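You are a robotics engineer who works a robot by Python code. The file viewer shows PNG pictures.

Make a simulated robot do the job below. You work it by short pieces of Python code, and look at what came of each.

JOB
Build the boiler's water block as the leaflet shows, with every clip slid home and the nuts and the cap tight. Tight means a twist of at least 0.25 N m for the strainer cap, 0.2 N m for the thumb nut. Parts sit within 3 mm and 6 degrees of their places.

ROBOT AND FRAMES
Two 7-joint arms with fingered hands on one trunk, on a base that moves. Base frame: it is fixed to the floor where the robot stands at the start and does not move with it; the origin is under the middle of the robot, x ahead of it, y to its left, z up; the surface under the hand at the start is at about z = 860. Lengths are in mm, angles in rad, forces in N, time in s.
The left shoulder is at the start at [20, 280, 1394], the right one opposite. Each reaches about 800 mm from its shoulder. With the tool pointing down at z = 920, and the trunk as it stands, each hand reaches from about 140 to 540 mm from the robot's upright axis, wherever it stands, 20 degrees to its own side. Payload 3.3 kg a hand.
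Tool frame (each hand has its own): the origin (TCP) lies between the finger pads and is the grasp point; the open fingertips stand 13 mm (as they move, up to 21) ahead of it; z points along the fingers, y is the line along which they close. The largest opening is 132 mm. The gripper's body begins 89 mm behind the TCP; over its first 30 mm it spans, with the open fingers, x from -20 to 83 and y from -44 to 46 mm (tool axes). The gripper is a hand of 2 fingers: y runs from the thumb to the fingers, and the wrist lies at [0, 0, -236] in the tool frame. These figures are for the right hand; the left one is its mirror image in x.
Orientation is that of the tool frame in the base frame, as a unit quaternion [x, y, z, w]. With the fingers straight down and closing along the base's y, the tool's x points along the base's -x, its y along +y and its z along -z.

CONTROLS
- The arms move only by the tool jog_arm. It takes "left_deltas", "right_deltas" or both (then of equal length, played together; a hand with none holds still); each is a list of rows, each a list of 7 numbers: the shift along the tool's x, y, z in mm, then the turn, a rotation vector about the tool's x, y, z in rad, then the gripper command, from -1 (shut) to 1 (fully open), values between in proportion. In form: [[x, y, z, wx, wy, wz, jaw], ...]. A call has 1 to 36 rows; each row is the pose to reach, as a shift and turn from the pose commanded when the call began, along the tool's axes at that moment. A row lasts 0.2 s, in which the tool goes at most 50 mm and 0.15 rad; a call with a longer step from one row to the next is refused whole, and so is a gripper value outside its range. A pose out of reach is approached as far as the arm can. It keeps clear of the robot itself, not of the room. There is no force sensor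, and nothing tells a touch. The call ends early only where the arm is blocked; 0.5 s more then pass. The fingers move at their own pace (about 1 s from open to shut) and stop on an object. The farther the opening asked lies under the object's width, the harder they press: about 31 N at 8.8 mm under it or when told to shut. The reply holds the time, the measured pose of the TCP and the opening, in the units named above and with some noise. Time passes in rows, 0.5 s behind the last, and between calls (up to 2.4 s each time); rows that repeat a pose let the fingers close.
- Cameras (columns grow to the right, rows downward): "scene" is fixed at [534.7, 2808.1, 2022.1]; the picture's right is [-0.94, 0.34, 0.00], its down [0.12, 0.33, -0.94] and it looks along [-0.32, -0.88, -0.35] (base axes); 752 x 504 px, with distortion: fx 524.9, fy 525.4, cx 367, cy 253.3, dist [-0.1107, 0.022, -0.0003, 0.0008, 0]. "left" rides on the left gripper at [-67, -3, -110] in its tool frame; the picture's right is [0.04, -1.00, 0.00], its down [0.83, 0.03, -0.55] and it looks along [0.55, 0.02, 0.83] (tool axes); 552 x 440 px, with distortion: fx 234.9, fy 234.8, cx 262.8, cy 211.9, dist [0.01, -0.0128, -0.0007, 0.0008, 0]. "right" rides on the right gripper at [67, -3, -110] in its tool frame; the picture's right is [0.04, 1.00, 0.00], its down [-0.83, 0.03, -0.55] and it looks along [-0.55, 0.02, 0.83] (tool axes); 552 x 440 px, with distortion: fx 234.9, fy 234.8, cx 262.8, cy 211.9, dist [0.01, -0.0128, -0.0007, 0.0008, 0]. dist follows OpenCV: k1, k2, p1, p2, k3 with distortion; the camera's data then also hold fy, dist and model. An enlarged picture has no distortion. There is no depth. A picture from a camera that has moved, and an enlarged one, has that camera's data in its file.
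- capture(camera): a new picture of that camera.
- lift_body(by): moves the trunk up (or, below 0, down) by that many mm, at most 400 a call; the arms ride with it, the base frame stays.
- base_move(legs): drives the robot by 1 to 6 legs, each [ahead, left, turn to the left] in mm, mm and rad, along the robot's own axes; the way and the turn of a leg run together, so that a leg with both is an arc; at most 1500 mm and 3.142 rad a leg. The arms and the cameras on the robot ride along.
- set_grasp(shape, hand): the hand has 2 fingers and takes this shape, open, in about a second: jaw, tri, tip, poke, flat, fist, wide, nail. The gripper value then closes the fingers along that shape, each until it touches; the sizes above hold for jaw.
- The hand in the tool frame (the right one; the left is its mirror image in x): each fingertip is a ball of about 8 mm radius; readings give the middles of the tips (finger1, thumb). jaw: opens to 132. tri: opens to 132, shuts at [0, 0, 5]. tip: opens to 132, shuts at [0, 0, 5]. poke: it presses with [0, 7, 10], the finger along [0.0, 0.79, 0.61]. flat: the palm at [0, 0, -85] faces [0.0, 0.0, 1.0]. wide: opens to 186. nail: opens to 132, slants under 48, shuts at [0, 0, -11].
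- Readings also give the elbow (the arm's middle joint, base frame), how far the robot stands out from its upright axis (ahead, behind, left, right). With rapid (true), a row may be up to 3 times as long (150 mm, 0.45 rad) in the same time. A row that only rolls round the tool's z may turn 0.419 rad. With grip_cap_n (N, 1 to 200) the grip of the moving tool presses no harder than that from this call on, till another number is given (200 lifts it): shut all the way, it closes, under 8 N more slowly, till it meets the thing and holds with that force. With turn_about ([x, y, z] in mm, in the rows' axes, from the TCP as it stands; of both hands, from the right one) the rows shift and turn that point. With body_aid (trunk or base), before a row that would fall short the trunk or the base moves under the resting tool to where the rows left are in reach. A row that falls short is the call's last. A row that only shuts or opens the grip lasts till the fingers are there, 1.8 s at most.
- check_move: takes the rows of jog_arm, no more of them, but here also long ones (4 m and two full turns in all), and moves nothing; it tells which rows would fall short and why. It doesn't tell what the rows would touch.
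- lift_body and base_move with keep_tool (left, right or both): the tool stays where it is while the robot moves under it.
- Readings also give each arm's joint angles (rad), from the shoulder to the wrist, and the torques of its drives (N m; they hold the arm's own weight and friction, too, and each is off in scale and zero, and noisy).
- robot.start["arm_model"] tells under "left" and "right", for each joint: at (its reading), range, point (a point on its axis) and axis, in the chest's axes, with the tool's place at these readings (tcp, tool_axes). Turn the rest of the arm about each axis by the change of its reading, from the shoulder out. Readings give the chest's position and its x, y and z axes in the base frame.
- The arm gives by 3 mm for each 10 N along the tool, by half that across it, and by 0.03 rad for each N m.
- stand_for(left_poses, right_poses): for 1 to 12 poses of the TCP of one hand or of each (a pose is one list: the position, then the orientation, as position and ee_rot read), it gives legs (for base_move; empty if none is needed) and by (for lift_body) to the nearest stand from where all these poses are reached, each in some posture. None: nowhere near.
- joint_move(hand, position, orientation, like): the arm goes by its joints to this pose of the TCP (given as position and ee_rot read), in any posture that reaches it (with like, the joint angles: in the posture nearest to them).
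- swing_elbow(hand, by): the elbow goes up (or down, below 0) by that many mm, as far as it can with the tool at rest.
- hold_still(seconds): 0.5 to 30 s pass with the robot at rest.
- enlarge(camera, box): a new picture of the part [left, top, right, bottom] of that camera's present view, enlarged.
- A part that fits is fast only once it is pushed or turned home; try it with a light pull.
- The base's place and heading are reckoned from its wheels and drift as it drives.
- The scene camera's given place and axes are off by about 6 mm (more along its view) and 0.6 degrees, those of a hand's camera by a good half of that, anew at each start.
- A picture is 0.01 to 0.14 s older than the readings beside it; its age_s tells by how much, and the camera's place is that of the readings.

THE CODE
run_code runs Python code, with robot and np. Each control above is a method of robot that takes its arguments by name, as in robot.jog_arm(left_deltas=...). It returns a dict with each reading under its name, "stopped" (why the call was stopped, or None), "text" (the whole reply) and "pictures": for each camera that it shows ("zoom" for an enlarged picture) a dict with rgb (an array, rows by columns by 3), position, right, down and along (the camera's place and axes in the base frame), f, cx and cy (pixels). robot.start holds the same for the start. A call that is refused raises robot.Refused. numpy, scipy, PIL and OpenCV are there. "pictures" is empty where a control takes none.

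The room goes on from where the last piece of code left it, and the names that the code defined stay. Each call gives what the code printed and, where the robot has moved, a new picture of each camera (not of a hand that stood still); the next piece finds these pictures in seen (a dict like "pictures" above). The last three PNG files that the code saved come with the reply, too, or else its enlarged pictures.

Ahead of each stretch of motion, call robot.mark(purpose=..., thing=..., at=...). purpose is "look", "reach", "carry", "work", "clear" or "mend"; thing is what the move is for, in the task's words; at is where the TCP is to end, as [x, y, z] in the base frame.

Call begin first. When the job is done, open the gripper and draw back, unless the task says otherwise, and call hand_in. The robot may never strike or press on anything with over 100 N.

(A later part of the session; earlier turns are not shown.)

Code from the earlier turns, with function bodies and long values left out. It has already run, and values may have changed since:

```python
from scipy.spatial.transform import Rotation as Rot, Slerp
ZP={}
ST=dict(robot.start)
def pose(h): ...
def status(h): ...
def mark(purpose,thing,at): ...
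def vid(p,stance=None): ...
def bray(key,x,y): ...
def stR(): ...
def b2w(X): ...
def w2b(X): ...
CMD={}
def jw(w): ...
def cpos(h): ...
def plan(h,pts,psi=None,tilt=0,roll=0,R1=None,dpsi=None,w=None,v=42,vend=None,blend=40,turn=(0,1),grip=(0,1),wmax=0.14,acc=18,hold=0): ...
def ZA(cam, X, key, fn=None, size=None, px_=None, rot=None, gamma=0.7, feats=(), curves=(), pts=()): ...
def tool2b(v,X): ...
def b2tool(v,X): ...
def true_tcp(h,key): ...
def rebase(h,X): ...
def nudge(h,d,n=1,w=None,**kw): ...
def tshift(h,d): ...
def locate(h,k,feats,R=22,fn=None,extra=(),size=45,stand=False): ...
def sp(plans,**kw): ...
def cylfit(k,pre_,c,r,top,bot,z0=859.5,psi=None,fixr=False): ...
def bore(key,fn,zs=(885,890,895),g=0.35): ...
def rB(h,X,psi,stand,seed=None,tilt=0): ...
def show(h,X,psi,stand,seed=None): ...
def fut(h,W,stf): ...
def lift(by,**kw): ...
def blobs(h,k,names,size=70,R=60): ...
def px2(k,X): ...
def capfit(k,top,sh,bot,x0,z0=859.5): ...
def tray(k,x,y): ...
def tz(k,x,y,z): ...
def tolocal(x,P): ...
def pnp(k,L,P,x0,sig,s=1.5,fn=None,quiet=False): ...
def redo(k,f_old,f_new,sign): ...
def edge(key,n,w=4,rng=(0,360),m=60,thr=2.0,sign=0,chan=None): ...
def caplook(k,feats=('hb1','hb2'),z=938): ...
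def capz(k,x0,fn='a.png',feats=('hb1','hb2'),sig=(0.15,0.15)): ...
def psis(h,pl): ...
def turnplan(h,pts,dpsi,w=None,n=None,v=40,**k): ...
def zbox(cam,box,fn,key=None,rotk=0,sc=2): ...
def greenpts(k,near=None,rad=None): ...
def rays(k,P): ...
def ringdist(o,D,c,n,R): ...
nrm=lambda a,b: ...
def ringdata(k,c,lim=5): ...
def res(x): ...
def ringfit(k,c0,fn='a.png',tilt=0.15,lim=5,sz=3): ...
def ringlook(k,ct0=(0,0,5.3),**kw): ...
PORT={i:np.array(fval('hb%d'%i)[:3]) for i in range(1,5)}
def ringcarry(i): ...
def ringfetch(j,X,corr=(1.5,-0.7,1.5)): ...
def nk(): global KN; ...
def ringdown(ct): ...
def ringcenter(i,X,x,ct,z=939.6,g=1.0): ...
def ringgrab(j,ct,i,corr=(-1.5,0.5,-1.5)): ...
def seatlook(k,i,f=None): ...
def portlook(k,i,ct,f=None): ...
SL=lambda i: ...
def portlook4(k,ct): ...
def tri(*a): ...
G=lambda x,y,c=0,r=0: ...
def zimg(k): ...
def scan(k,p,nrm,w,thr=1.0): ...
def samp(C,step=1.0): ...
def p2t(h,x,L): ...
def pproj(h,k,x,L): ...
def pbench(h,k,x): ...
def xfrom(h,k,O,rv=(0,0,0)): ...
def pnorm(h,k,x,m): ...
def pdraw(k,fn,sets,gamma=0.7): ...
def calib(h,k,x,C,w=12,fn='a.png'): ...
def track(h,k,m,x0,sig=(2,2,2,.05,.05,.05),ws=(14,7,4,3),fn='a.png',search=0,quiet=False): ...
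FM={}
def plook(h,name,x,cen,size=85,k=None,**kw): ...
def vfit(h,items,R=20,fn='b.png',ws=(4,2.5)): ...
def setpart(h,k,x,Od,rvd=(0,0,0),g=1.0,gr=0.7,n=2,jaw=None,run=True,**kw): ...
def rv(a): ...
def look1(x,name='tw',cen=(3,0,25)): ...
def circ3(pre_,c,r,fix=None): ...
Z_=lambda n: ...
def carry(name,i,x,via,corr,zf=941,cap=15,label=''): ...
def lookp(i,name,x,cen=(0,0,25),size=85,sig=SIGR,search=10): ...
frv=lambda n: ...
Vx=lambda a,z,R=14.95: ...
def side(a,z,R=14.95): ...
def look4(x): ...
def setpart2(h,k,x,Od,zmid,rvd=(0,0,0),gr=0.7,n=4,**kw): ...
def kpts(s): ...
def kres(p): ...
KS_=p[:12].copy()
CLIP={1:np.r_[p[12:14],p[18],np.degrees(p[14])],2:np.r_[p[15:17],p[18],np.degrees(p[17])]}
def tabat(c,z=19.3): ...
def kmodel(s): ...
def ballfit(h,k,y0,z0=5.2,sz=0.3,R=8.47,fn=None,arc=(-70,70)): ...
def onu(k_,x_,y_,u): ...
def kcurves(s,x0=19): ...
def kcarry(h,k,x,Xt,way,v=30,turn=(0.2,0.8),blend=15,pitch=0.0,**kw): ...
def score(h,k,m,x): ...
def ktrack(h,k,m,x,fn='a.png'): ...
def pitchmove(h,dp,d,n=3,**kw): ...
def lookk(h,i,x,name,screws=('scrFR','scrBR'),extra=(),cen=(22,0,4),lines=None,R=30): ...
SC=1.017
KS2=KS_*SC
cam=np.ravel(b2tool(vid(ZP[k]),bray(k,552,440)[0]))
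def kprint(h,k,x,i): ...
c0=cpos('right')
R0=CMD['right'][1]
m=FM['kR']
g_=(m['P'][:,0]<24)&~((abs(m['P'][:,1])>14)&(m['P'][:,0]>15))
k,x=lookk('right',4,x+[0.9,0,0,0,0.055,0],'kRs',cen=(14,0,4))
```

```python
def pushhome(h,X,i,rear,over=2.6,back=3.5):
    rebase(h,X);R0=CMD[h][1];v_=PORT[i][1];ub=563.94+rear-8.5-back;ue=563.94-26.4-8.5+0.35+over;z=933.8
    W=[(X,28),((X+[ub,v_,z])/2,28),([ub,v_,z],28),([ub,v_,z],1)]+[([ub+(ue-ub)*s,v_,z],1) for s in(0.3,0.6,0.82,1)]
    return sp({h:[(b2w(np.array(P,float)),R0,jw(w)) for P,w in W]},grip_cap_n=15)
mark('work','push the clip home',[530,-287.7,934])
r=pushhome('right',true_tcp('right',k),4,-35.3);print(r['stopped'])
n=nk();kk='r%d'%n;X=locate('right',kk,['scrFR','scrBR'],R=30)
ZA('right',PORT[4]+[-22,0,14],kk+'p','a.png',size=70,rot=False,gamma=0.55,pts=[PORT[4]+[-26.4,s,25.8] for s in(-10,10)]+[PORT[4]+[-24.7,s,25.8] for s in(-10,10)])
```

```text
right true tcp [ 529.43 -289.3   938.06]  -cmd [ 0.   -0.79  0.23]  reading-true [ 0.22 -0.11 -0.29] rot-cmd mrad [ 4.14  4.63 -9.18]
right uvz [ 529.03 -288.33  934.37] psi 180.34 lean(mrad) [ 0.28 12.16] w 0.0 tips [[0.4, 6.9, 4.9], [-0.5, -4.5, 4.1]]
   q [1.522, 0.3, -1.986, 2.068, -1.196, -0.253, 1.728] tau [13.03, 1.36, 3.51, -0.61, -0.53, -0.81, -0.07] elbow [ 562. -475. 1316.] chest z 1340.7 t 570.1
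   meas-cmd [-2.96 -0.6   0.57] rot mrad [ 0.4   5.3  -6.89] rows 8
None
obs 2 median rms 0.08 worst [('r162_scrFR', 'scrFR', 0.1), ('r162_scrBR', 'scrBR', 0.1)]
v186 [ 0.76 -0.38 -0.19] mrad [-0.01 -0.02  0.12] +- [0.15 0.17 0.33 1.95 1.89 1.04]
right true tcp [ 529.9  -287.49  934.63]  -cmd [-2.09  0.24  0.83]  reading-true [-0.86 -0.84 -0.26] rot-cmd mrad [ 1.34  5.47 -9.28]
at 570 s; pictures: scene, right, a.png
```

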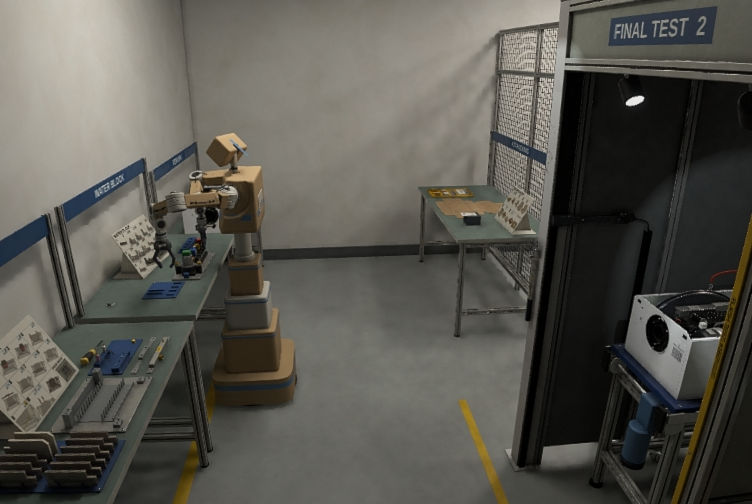

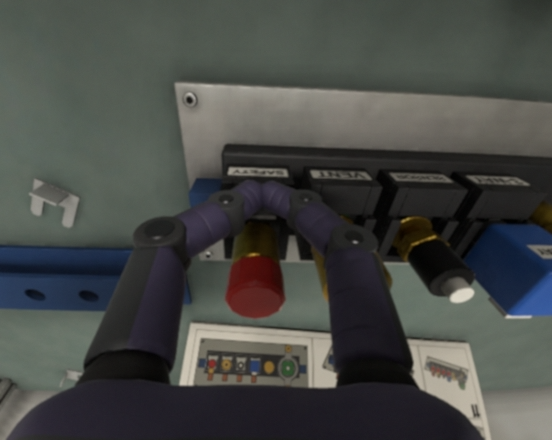

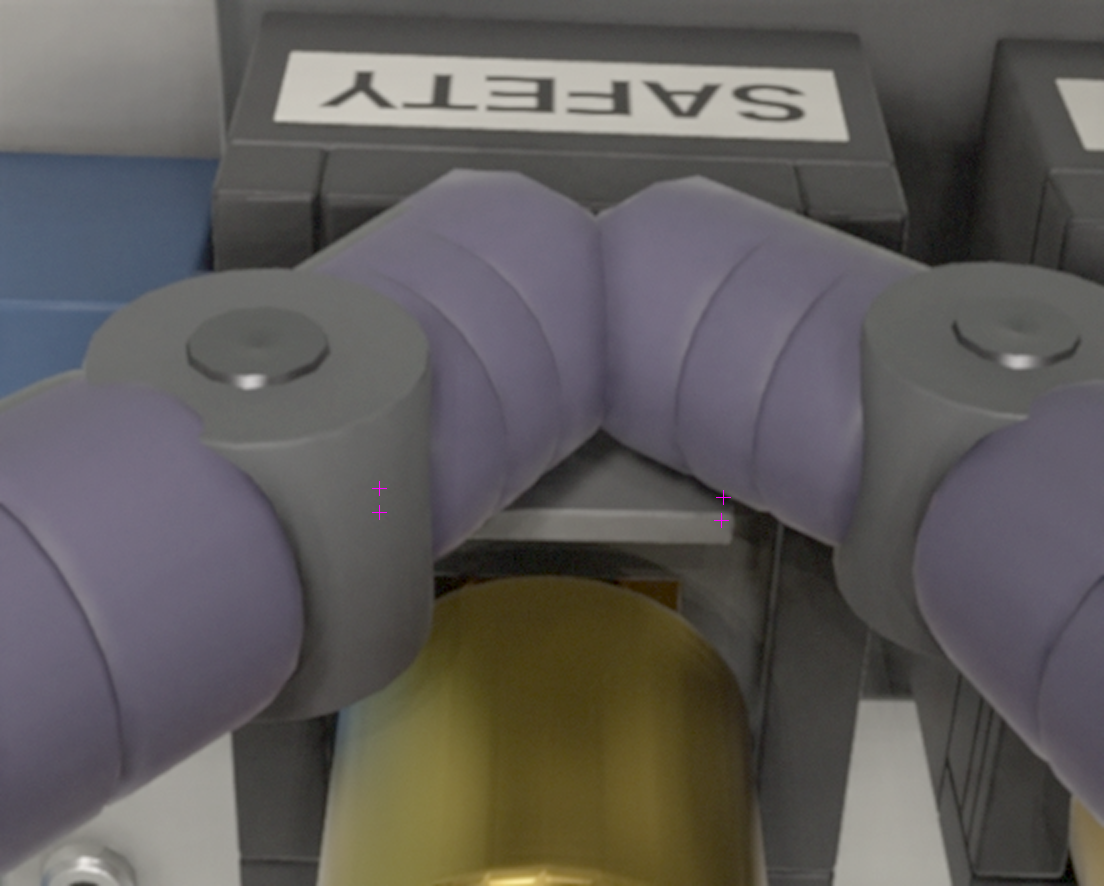

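```python
ZA('right',[585,-470,863],kk+'k2',size=80,rot=False)
xr=xfrom('right',kk+'k2',[569.3,-460.9,857.5],(0,0,np.radians(-30.6)))
x2=track('right',kk+'k2',samp(kcurves(KS2,x0=1)[:13],0.8),xr,sig=(2,2,2,.002,.002,.03),search=30,fn='b.png');O,tl=pbench('right',kk+'k2',x2)
CLIP[2]=np.r_[O[:2],857.5,np.degrees(tl[2])];print(CLIP[2])
assert np.linalg.norm(O[:2]-[569.5,-460.7])<5
KX=np.array([0.15,0,20.8])
def tabat(c,z=20.8):
    a=np.radians(c[3]);return np.array([c[0]+0.15*np.cos(a),c[1]+0.15*np.sin(a),c[2]+z])
rebase('right',X+[2,0,0]*np.array(0));T=tabat(CLIP[2]);mark('reach','clip for the air vent',T);T=T+[0,0,4.5]
pl=plan('right',[X+[-14,-3,3],[520,-380,935],T+[-2,2,24],T],psi=180+CLIP[2][3]+0.4,w=32,v=36,blend=14,turn=(0.25,0.85),grip=(0.2,0.6))
r=sp({'right':pl},grip_cap_n=15);print(r['stopped'])
def khover(h,c,sig=(3,3,2,.004,.004,.03),search=50):
    kk='%s%d'%(h[0],nk());a=np.radians(c[3]);ZA(h,c[:3]+[14*np.cos(a),14*np.sin(a),6],kk+'p',size=75,rot=False)
    xr=xfrom(h,kk+'p',c[:3],(0,0,a));return kk+'p',track(h,kk+'p',FM['k'],xr,sig=sig,search=search)
k,x=khover('right',CLIP[2])
```

```text
tool [ -39.29 -176.12   75.62] [ 0.8  -0.34 30.74] sd [0.15 0.22 0.22] [0.1  0.07 0.07] med 0.33 inl 0.85 | bench [ 569.87 -462.37  856.54] [ -0.    -0.16 -30.54]
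[ 569.87 -462.37  857.5   -30.54]
right uvz [ 572.27 -465.42  881.39] psi 149.56 lean(mrad) [-5.2   6.71] w 32.9 tips [[-0.5, 23.9, 4.5], [0.0, -25.3, 4.8]]
   q [1.445, 0.833, -2.087, 1.861, -0.998, -0.243, 1.513] tau [10.92, 0.52, 2.81, 1.11, -0.1, 0.12, -0.03] elbow [ 491. -615. 1299.] chest z 1340.2 t 573.1
   meas-cmd [ 2.27 -2.97 -1.41] rot mrad [ 6.7   5.22 -5.24] rows 9
None
tool [ 2.92  0.37 23.9 ] [ 0.22 -0.04  0.13] sd [0.07 0.02 0.12] [0.13 0.1  0.06] med 0.62 inl 0.81 | bench [ 568.68 -461.41  856.78] [ -0.04   0.47 -30.71]
at 573 s; pictures: scene, right, b.png, a.png
```

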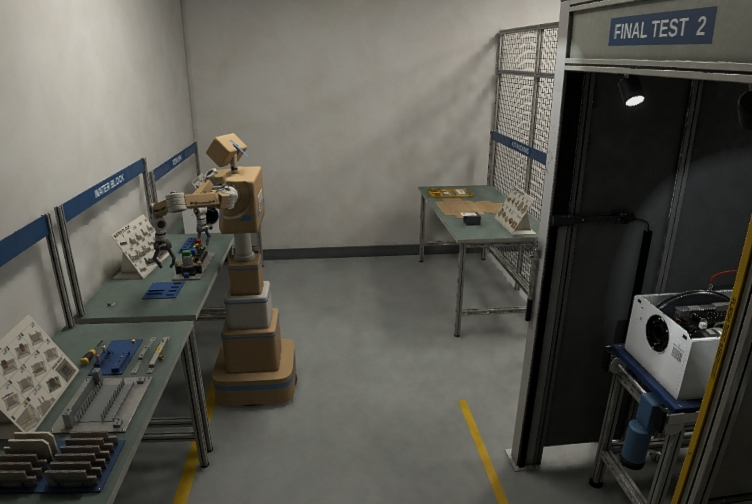

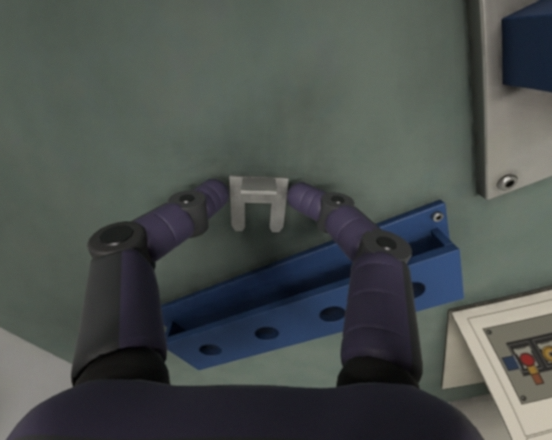

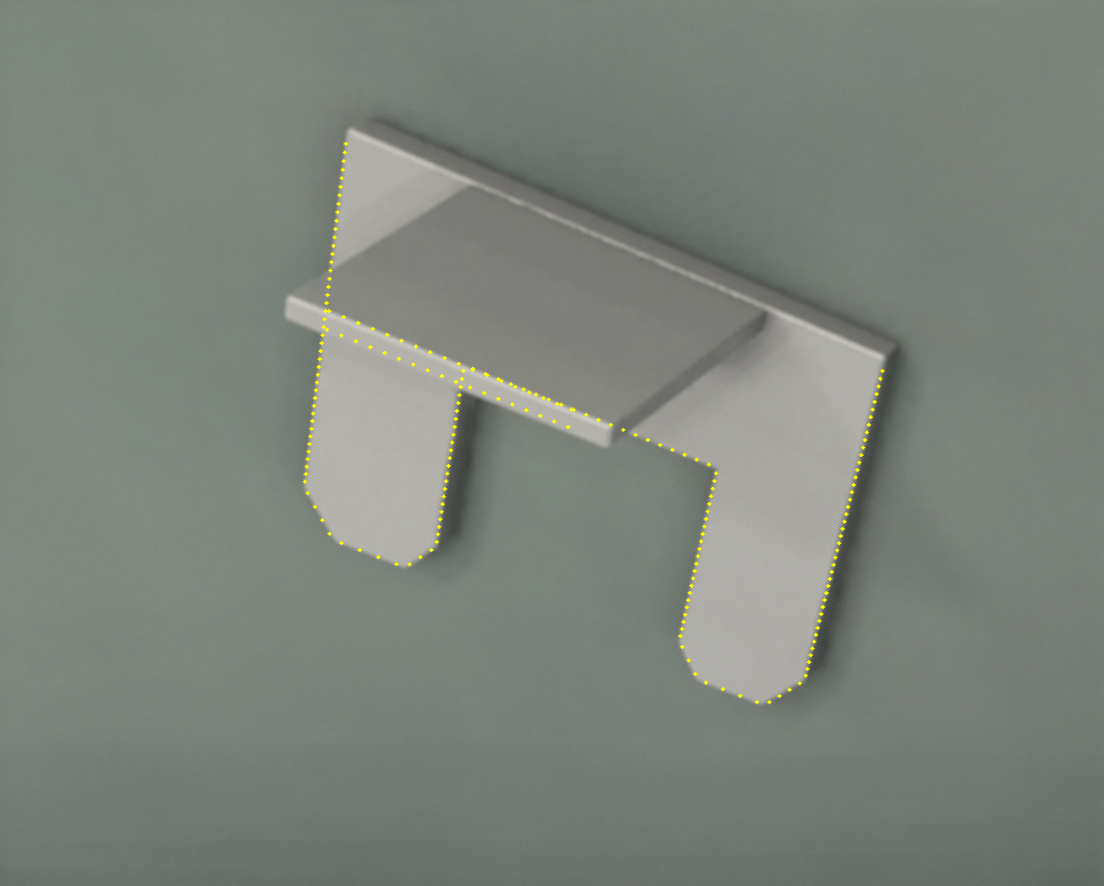

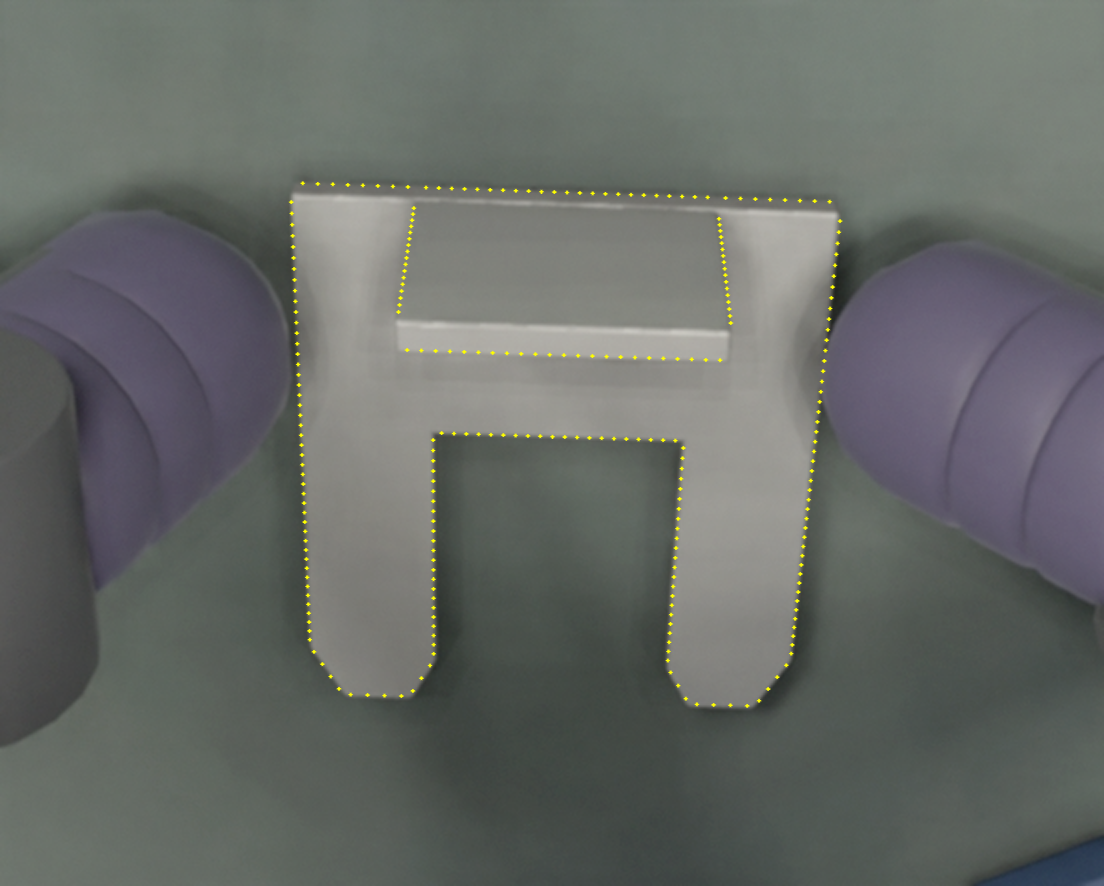

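```python
def kdown(h,k,x,name='kR'):
    rebase(h,tool2b(vid(ZP[k]),np.zeros(3))[0]);d=x[:3]-KX;R0=CMD[h][1]
    sp({h:[(b2w(tshift(h,d*[1,1,0.5])),R0,jw(30)),(b2w(tshift(h,d)),R0,jw(28))]},grip_cap_n=15)
    return plook(h,name,np.r_[KX,x[3:]],(14,0,6),size=75,search=20,sig=(2,2,2,.004,.004,.03))
k,x=kdown('right',k,x)
```

```text
right uvz [ 570.23 -461.21  877.1 ] psi 149.56 lean(mrad) [-5.2   6.71] w 27.9 tips [[0.2, 20.9, 5.0], [0.3, -22.1, 5.1]]
   q [1.435, 0.824, -2.086, 1.861, -0.993, -0.253, 1.52] tau [10.63, 0.9, 2.92, 1.19, -0.12, 0.13, -0.08] elbow [ 491. -611. 1295.] chest z 1340.2 t 574.0
   meas-cmd [ 1.28  0.4  -0.45] rot mrad [ 6.7   5.22 -5.24] rows 2
tool [-0.1  -1.31 20.79] [ 0.13 -0.3   0.39] sd [0.1  0.08 0.16] [0.2  0.08 0.15] med 0.47 inl 0.96 | bench [ 568.65 -461.7   857.83] [  0.07   0.3  -30.98]
at 574 s; pictures: scene, right, a.png
```

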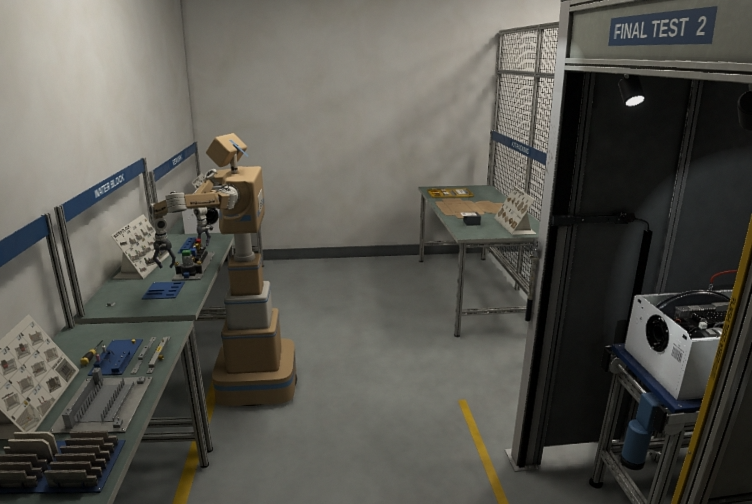

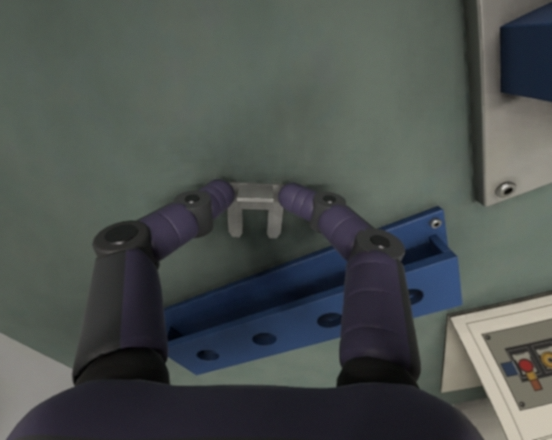

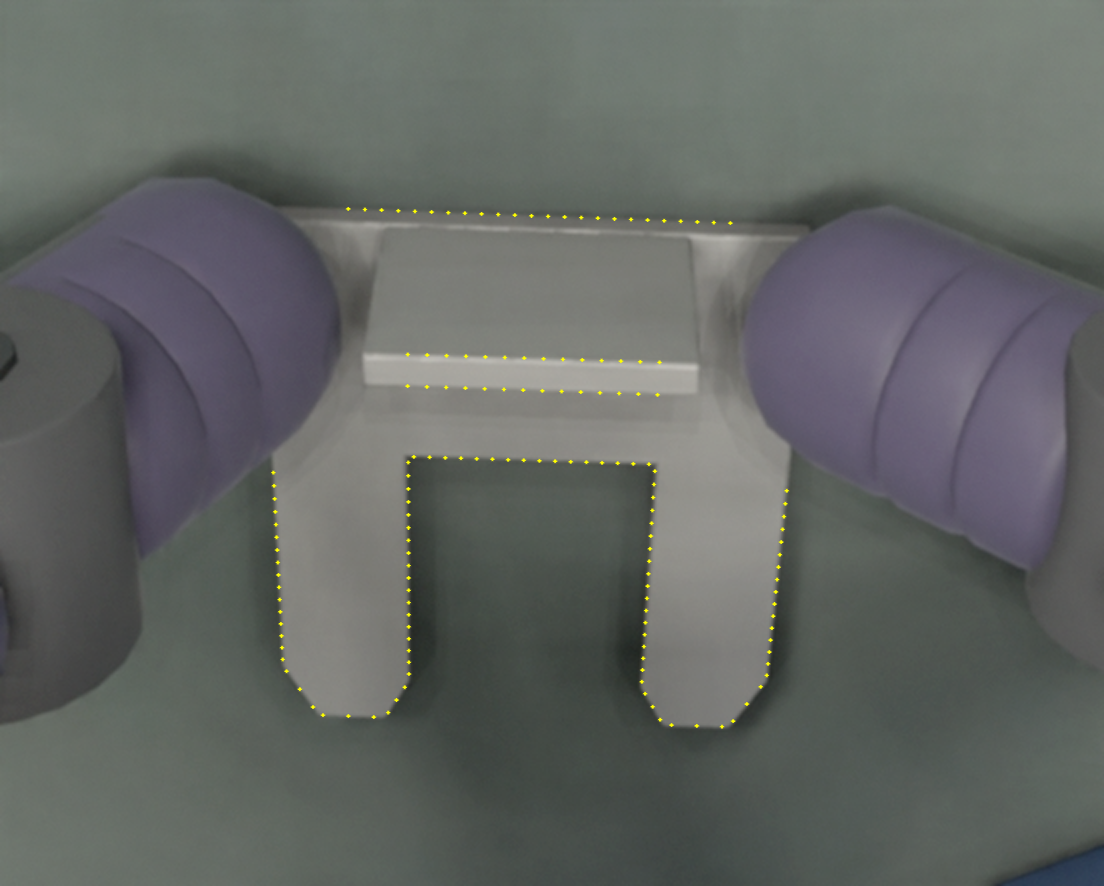

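```python
def kpinch(h,x,name='kR'):
    T=tshift(h,[np.clip(x[0]-KX[0],-1,1),x[1]*0.7,0]);sp({h:[(b2w(T),CMD[h][1],-1)]},grip_cap_n=15)
    k='%s%dp'%(h[0],nk());y=np.r_[KX[0],0,x[2]-0.8,x[3:]];p,Rm=pose(h);ZA(h,w2b(p+Rm.apply(p2t(h,y,(14,0,6))[0])),k,size=75,rot=False)
    return k,ktrack(h,k,FM[name],y,fn='c.png')
k,x=kpinch('right',x)
assert abs(x[3:]).max()<0.06 and 13<ST['right_width']<21
Xt=np.array([569.2,-461.8,857.8])-stR()[0]@CMD['right'][1].apply(x[:3])
mark('carry','clip to the air vent\'s socket',[503,-233.9,938])
r=kcarry('right',k,x,Xt,[[567,-459,882],[482,-365,926],[472,-250,928],[482,-235,927],[499,-234.5,924]],v=34,pitch=0.012,turn=(0.1,0.6),grip_cap_n=15)
k,x=lookk('right',3,x+[0.8,0,0,0,0.05,0],'kR',screws=('scrFR',),extra=[(PORT[2]+[-14,0,9],['rfL2','rfR2']),(PORT[4]+[-14,0,9],['rfR4','roR4'])])
```

```text
right uvz [ 569.   -462.71  878.4 ] psi 149.56 lean(mrad) [-5.2   6.71] w 17.1 tips [[0.0, 15.6, 4.4], [-0.4, -15.2, 4.4]]
   q [1.436, 0.829, -2.086, 1.866, -0.995, -0.255, 1.52] tau [10.41, 0.86, 3.24, 0.94, -0.16, 0.06, -0.03] elbow [ 492. -613. 1299.] chest z 1340.2 t 575.3
   meas-cmd [ 0.29 -0.18  0.84] rot mrad [ 6.7   5.22 -5.24] rows 1
tool [-0.38  0.53 20.7 ] [-0.2   0.5   0.49] sd [0.11 0.1  0.17] [0.34 0.09 0.18] med 0.44 inl 0.97 | bench [ 568.07 -460.23  857.46] [  0.63   0.86 -31.04]
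[-0.3 -0.5 20.7] [[568.0, -461.0, 866.0], [559.0, -450.0, 886.0], [538.0, -426.0, 897.0], [516.0, -403.0, 908.0], [495.0, -380.0, 919.0], [481.0, -351.0, 926.0], [478.0, -318.0, 927.0], [475.0, -285.0, 927.0], [474.0, -252.0, 928.0], [490.0, -235.0, 925.0], [499.0, -235.0, 924.0]]
right uvz [ 500.24 -236.46  945.51] psi 180.46 lean(mrad) [ 2.55 -3.67] w 16.9 tips [[0.0, 15.6, 4.4], [-0.4, -15.2, 4.4]]
   q [1.597, 0.047, -2.002, 2.082, -1.183, -0.188, 1.99] tau [10.64, 0.46, 3.53, 0.8, -0.05, 0.04, -0.1] elbow [ 572. -405. 1333.] chest z 1337.4 t 578.5
   meas-cmd [ 1.55 -1.5   0.81] rot mrad [ 2.77  2.01 -7.74] rows 11
None
obs 6 median rms 1.3 worst [('r166_scrFR', 'scrFR', 5.0), ('r166e0', 'rfR2', 1.3), ('r166s', 'rfL3', 0.7), ('r166s', 'rfR3', 0.5), ('r166s', 'roR3', 0.2)]
v190 [ 0.6  -1.07 -0.5 ] mrad [-1.75  0.21  3.55] +- [0.26 0.11 0.25 1.45 1.91 1.19]
roV 21.804405017648474
right true tcp [ 500.76 -234.03  945.6 ]  -cmd [2.07 0.93 0.9 ]  reading-true [-0.52 -2.43 -0.09] rot-cmd mrad [-0.99  4.29 -5.48]
tool [ 0.86  0.83 20.16] [0.82 4.77 0.74] sd [0.11 0.14 0.18] [0.38 0.08 0.24] med 0.51 inl 0.8 | bench [ 499.9  -233.33  925.43] [-1.21  4.72 -0.17]
clip rear [-64.04   0.52   8.33] tips [-22.38   0.36   4.89] at shelf edge 5.99 roll,pitch,yaw [-1.21  4.72 -0.17]
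at 579 s; pictures: scene, right, c.png, b.png, a.png
```

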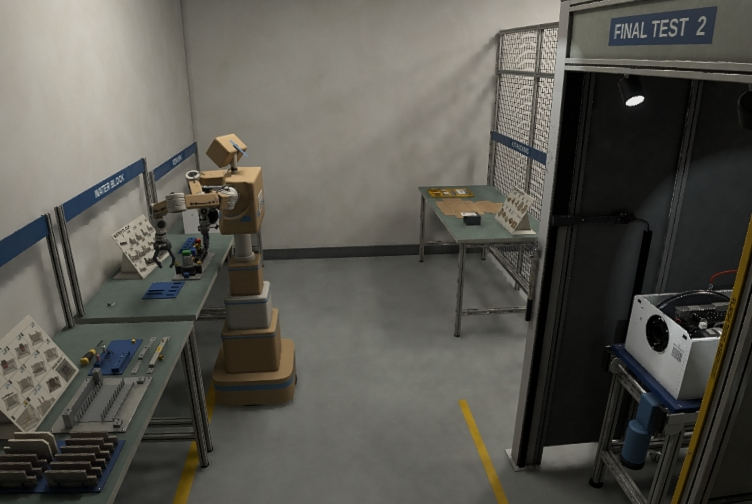

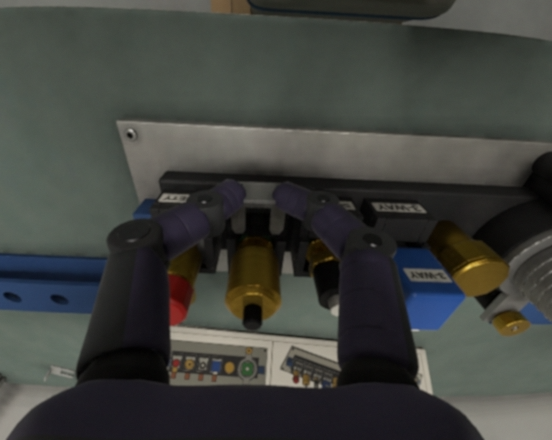

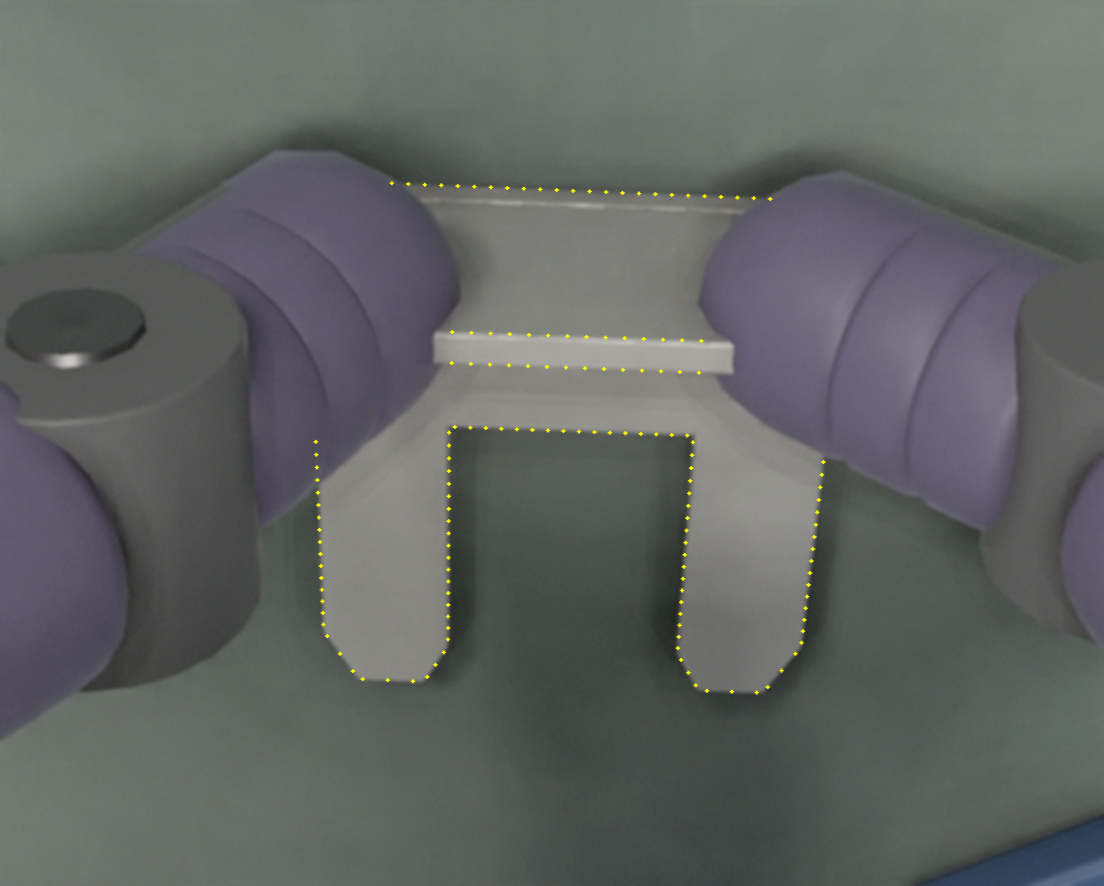

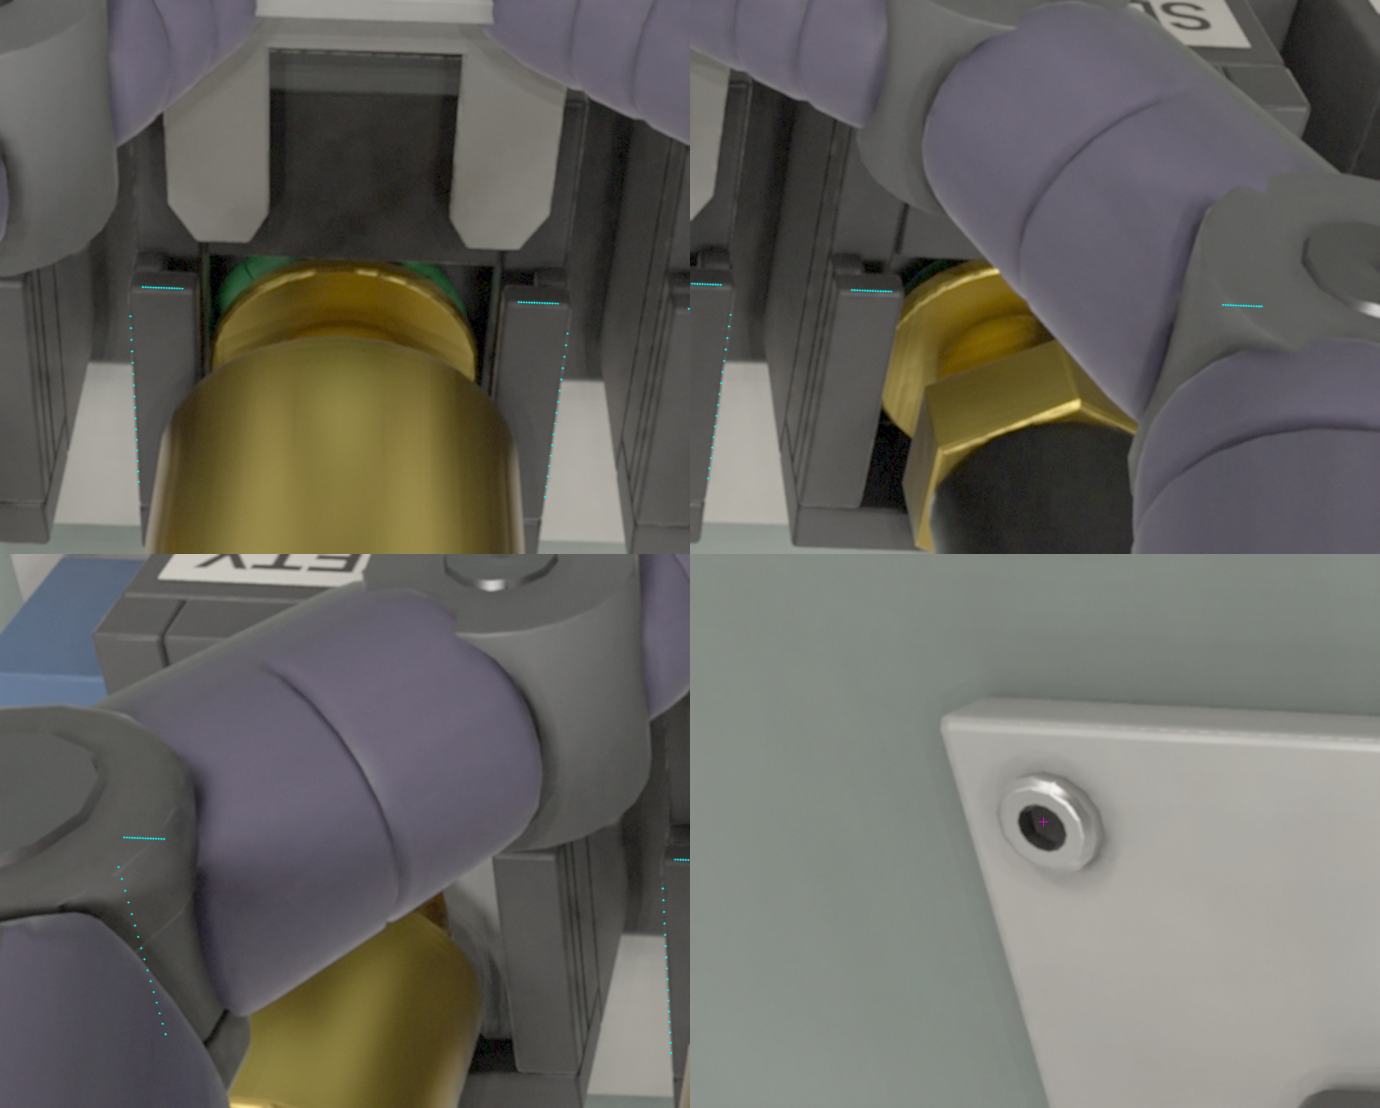

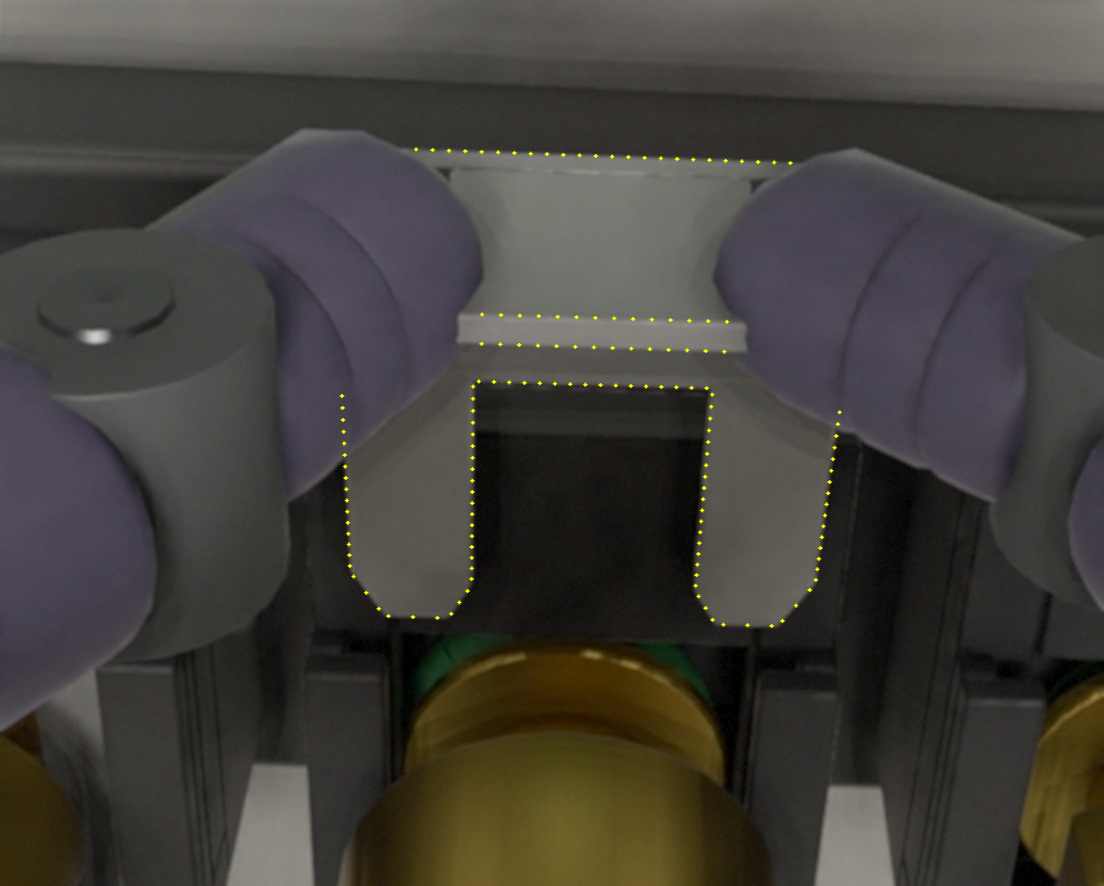

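```python
def klay(h,k,x,i,tipu=-19.5,zr=0.7,n=3):
    O,tl=pbench(h,k,x);rebase(h,tool2b(vid(ZP[k]),np.zeros(3))[0]);piv=O+rv(tl)@[0.85,0,14.3]
    tgt=np.array([PORT[i][0]+tipu-41.8+0.85,PORT[i][1],917.1+zr+14.3]);d=tgt-piv;dr=-np.array([tl[0]*0.7,0,tl[2]*0.8]);print('lay',d.round(2),np.degrees(dr).round(2))
    p0,R0=CMD[h];Mb=stR()[0];pw=p0+R0.apply([0,0,6.]);pl=[]
    for j in range(n):
        s=(j+1)/n;sl=min(1,2*s);D=Rot.from_rotvec(Mb.T@dr*sl);pl.append((pw+D.apply(p0-pw)+Mb.T@(d*[sl,sl,s]),D*R0,-1))
    return sp({h:pl},grip_cap_n=15)
mark('work','lay the clip on the socket\'s shelf',[503,-234.5,938])
r=klay('right',k,x,3)
E3=[(PORT[2]+[-14,-18,9],['rfR2']),(PORT[4]+[-14,18,9],['rfL4'])]
k,x=lookk('right',3,x+[-1.1,0,0,0,-0.08,0],'kR',screws=('scrFR',),extra=E3)
```

```text
lay [ 1.57 -0.82 -7.51] [ 0.85 -0.    0.14]
right uvz [ 501.52 -236.19  937.21] psi 180.57 lean(mrad) [-1.15  7.92] w 16.9 tips [[0.0, 15.6, 4.4], [-0.4, -15.2, 4.4]]
   q [1.574, 0.065, -2.019, 2.068, -1.164, -0.215, 1.955] tau [10.84, 0.56, 3.39, 1.14, -0.01, 0.03, -0.08] elbow [ 571. -407. 1324.] chest z 1337.4 t 579.4
   meas-cmd [-0.8  -1.25 -0.88] rot mrad [-0.46  5.81 -8.07] rows 3
obs 7 median rms 0.88 worst [('r167_scrFR', 'scrFR', 3.7), ('r167s', 'rfR3', 1.2), ('r167e0', 'rfR2', 0.6), ('r167e1', 'rfL4', 0.5), ('r167s', 'rfL3', 0.4)]
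v191 [2.12 0.78 0.63] mrad [-1.24 -0.42  2.01] +- [0.21 0.09 0.18 1.37 1.91 1.17]
roV 21.799785594297333
right true tcp [ 502.1  -235.84  937.35]  -cmd [-0.22 -0.9  -0.74]  reading-true [-0.58 -0.35 -0.14] rot-cmd mrad [-3.28  4.07 -8.22]
tool [-0.47  0.68 20.31] [ 0.25 -0.4   0.39] sd [0.11 0.12 0.17] [0.38 0.09 0.21] med 0.52 inl 0.88 | bench [ 502.59 -235.04  917.04] [ 0.1  -0.46  0.18]
clip rear [-61.35  -1.18  -0.06] tips [-19.55  -1.05   0.28] at shelf edge 0.15 roll,pitch,yaw [ 0.1  -0.46  0.18]
at 579 s; pictures: scene, right, b.png, a.png
```

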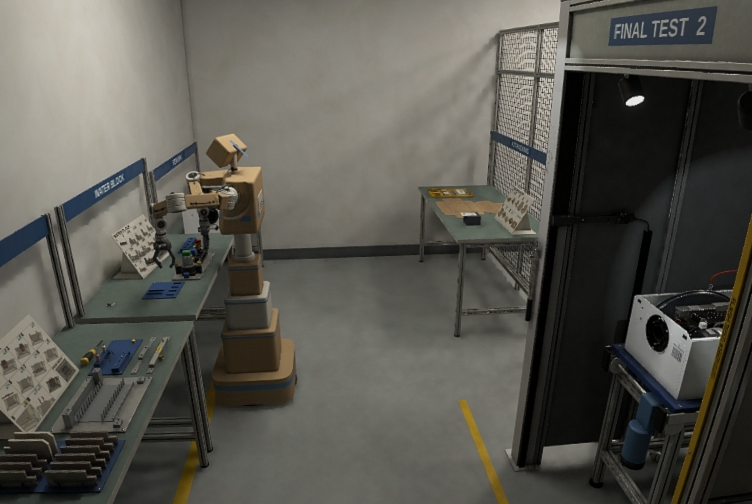

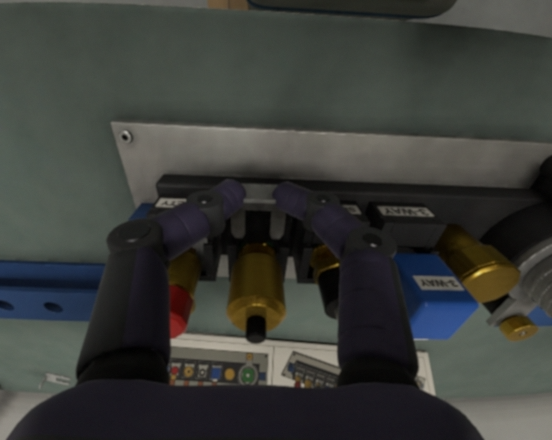

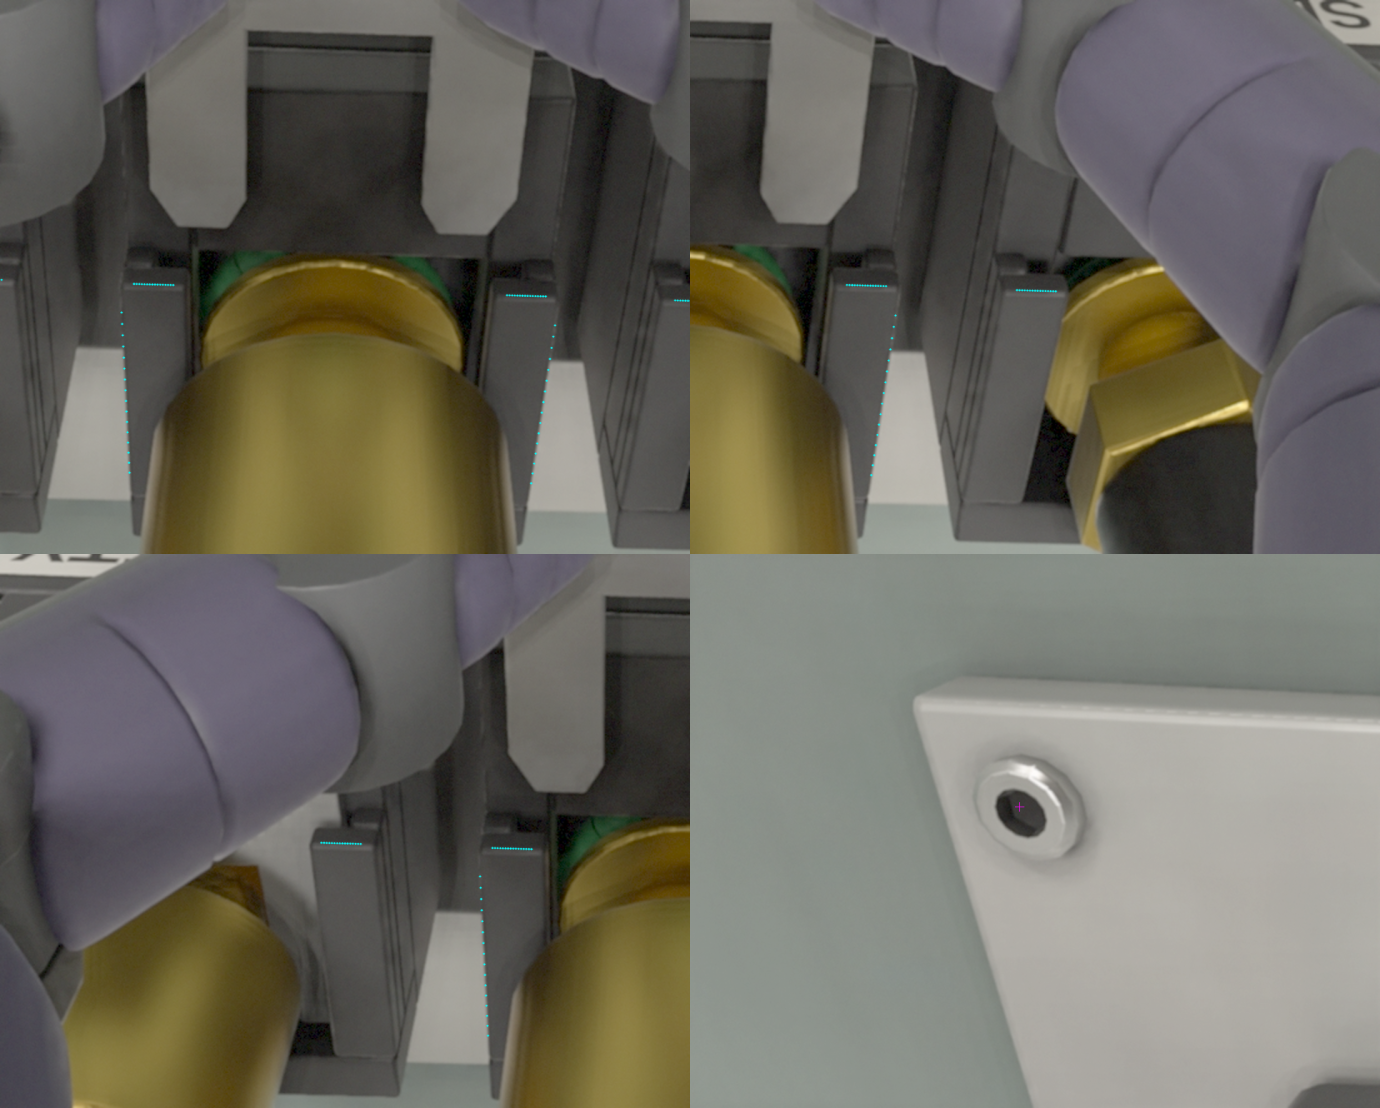

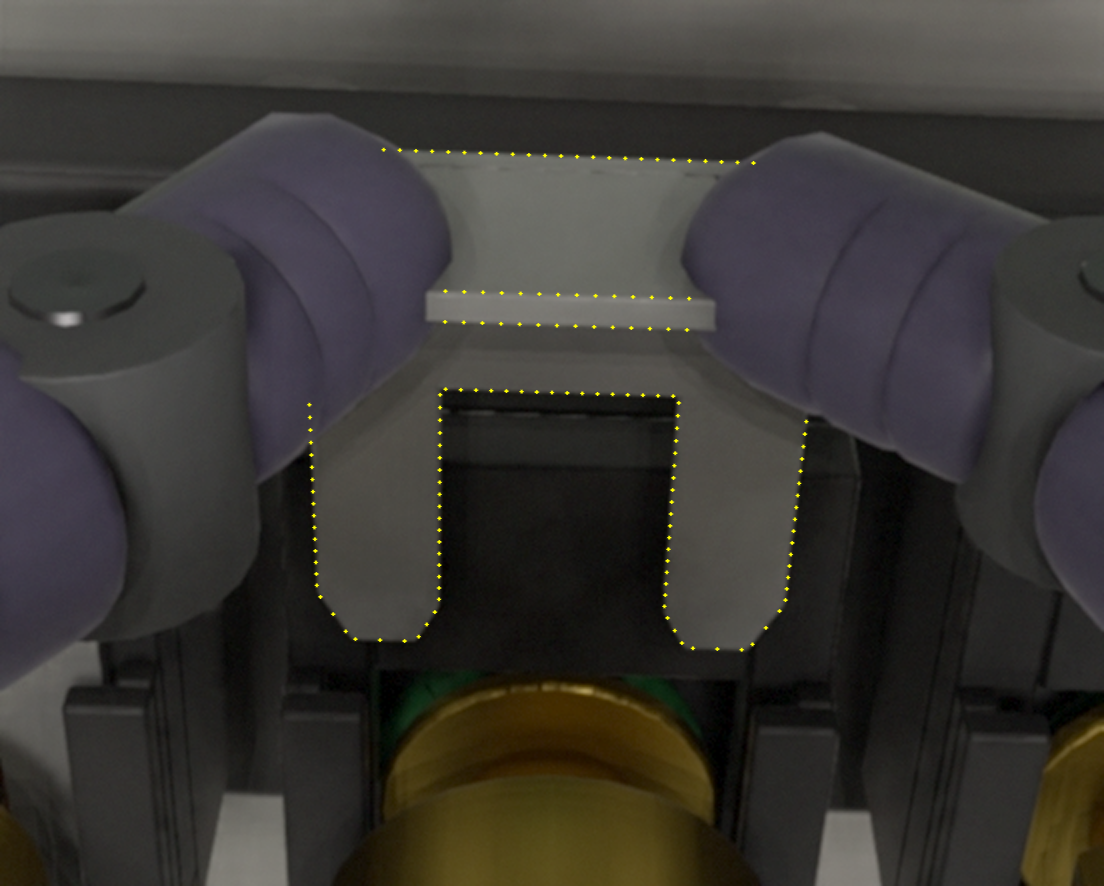

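```python
import inspect
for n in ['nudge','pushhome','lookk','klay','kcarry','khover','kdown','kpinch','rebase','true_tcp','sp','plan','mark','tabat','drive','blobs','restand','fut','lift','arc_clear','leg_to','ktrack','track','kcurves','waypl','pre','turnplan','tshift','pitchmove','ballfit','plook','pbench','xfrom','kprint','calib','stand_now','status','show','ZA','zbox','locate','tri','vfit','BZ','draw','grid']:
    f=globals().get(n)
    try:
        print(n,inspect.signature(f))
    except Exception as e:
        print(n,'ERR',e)
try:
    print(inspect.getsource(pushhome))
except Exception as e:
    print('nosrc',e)
print(k,x)
print(CLIP)
status()
```

```text
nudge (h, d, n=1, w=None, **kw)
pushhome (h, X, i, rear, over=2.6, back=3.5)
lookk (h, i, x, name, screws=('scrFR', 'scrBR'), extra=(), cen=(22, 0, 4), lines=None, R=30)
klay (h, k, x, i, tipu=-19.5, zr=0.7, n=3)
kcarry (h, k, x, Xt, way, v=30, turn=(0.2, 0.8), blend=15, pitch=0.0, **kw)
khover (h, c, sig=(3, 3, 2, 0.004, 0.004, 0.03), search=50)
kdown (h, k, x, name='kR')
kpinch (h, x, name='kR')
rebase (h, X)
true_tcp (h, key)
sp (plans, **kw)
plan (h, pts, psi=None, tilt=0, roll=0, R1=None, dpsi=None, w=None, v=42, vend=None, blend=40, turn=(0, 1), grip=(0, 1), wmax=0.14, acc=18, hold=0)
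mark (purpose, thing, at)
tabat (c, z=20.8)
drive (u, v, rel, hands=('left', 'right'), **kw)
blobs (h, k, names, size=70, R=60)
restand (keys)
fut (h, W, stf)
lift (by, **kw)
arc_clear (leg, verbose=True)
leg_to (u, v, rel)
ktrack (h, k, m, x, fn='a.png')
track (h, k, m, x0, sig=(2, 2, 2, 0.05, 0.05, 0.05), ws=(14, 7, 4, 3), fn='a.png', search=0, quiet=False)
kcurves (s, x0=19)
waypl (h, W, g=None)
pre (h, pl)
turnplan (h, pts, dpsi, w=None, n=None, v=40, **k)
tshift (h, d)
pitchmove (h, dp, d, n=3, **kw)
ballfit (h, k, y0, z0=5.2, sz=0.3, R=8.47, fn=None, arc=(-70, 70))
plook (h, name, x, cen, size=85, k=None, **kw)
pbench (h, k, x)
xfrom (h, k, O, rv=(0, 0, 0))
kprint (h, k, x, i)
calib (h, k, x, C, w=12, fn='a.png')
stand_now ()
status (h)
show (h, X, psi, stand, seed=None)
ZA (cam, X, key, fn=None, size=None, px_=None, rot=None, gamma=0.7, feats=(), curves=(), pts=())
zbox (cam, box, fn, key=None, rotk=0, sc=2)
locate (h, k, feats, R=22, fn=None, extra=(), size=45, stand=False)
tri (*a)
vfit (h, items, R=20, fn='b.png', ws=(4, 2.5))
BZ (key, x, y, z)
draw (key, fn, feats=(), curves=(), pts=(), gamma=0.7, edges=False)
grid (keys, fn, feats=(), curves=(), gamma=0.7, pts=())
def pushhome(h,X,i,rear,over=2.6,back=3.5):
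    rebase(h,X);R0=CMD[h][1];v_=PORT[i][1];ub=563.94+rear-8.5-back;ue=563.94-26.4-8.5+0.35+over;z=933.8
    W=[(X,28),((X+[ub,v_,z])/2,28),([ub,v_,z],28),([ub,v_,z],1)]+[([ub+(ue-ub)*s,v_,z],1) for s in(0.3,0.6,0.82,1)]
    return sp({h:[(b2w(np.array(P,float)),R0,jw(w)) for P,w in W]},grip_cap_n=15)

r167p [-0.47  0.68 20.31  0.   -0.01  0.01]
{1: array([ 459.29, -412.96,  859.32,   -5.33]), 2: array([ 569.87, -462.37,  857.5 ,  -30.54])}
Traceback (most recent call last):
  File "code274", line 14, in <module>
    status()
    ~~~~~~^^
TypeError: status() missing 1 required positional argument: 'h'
at 579 s; pictures: none, as the robot has not moved
```

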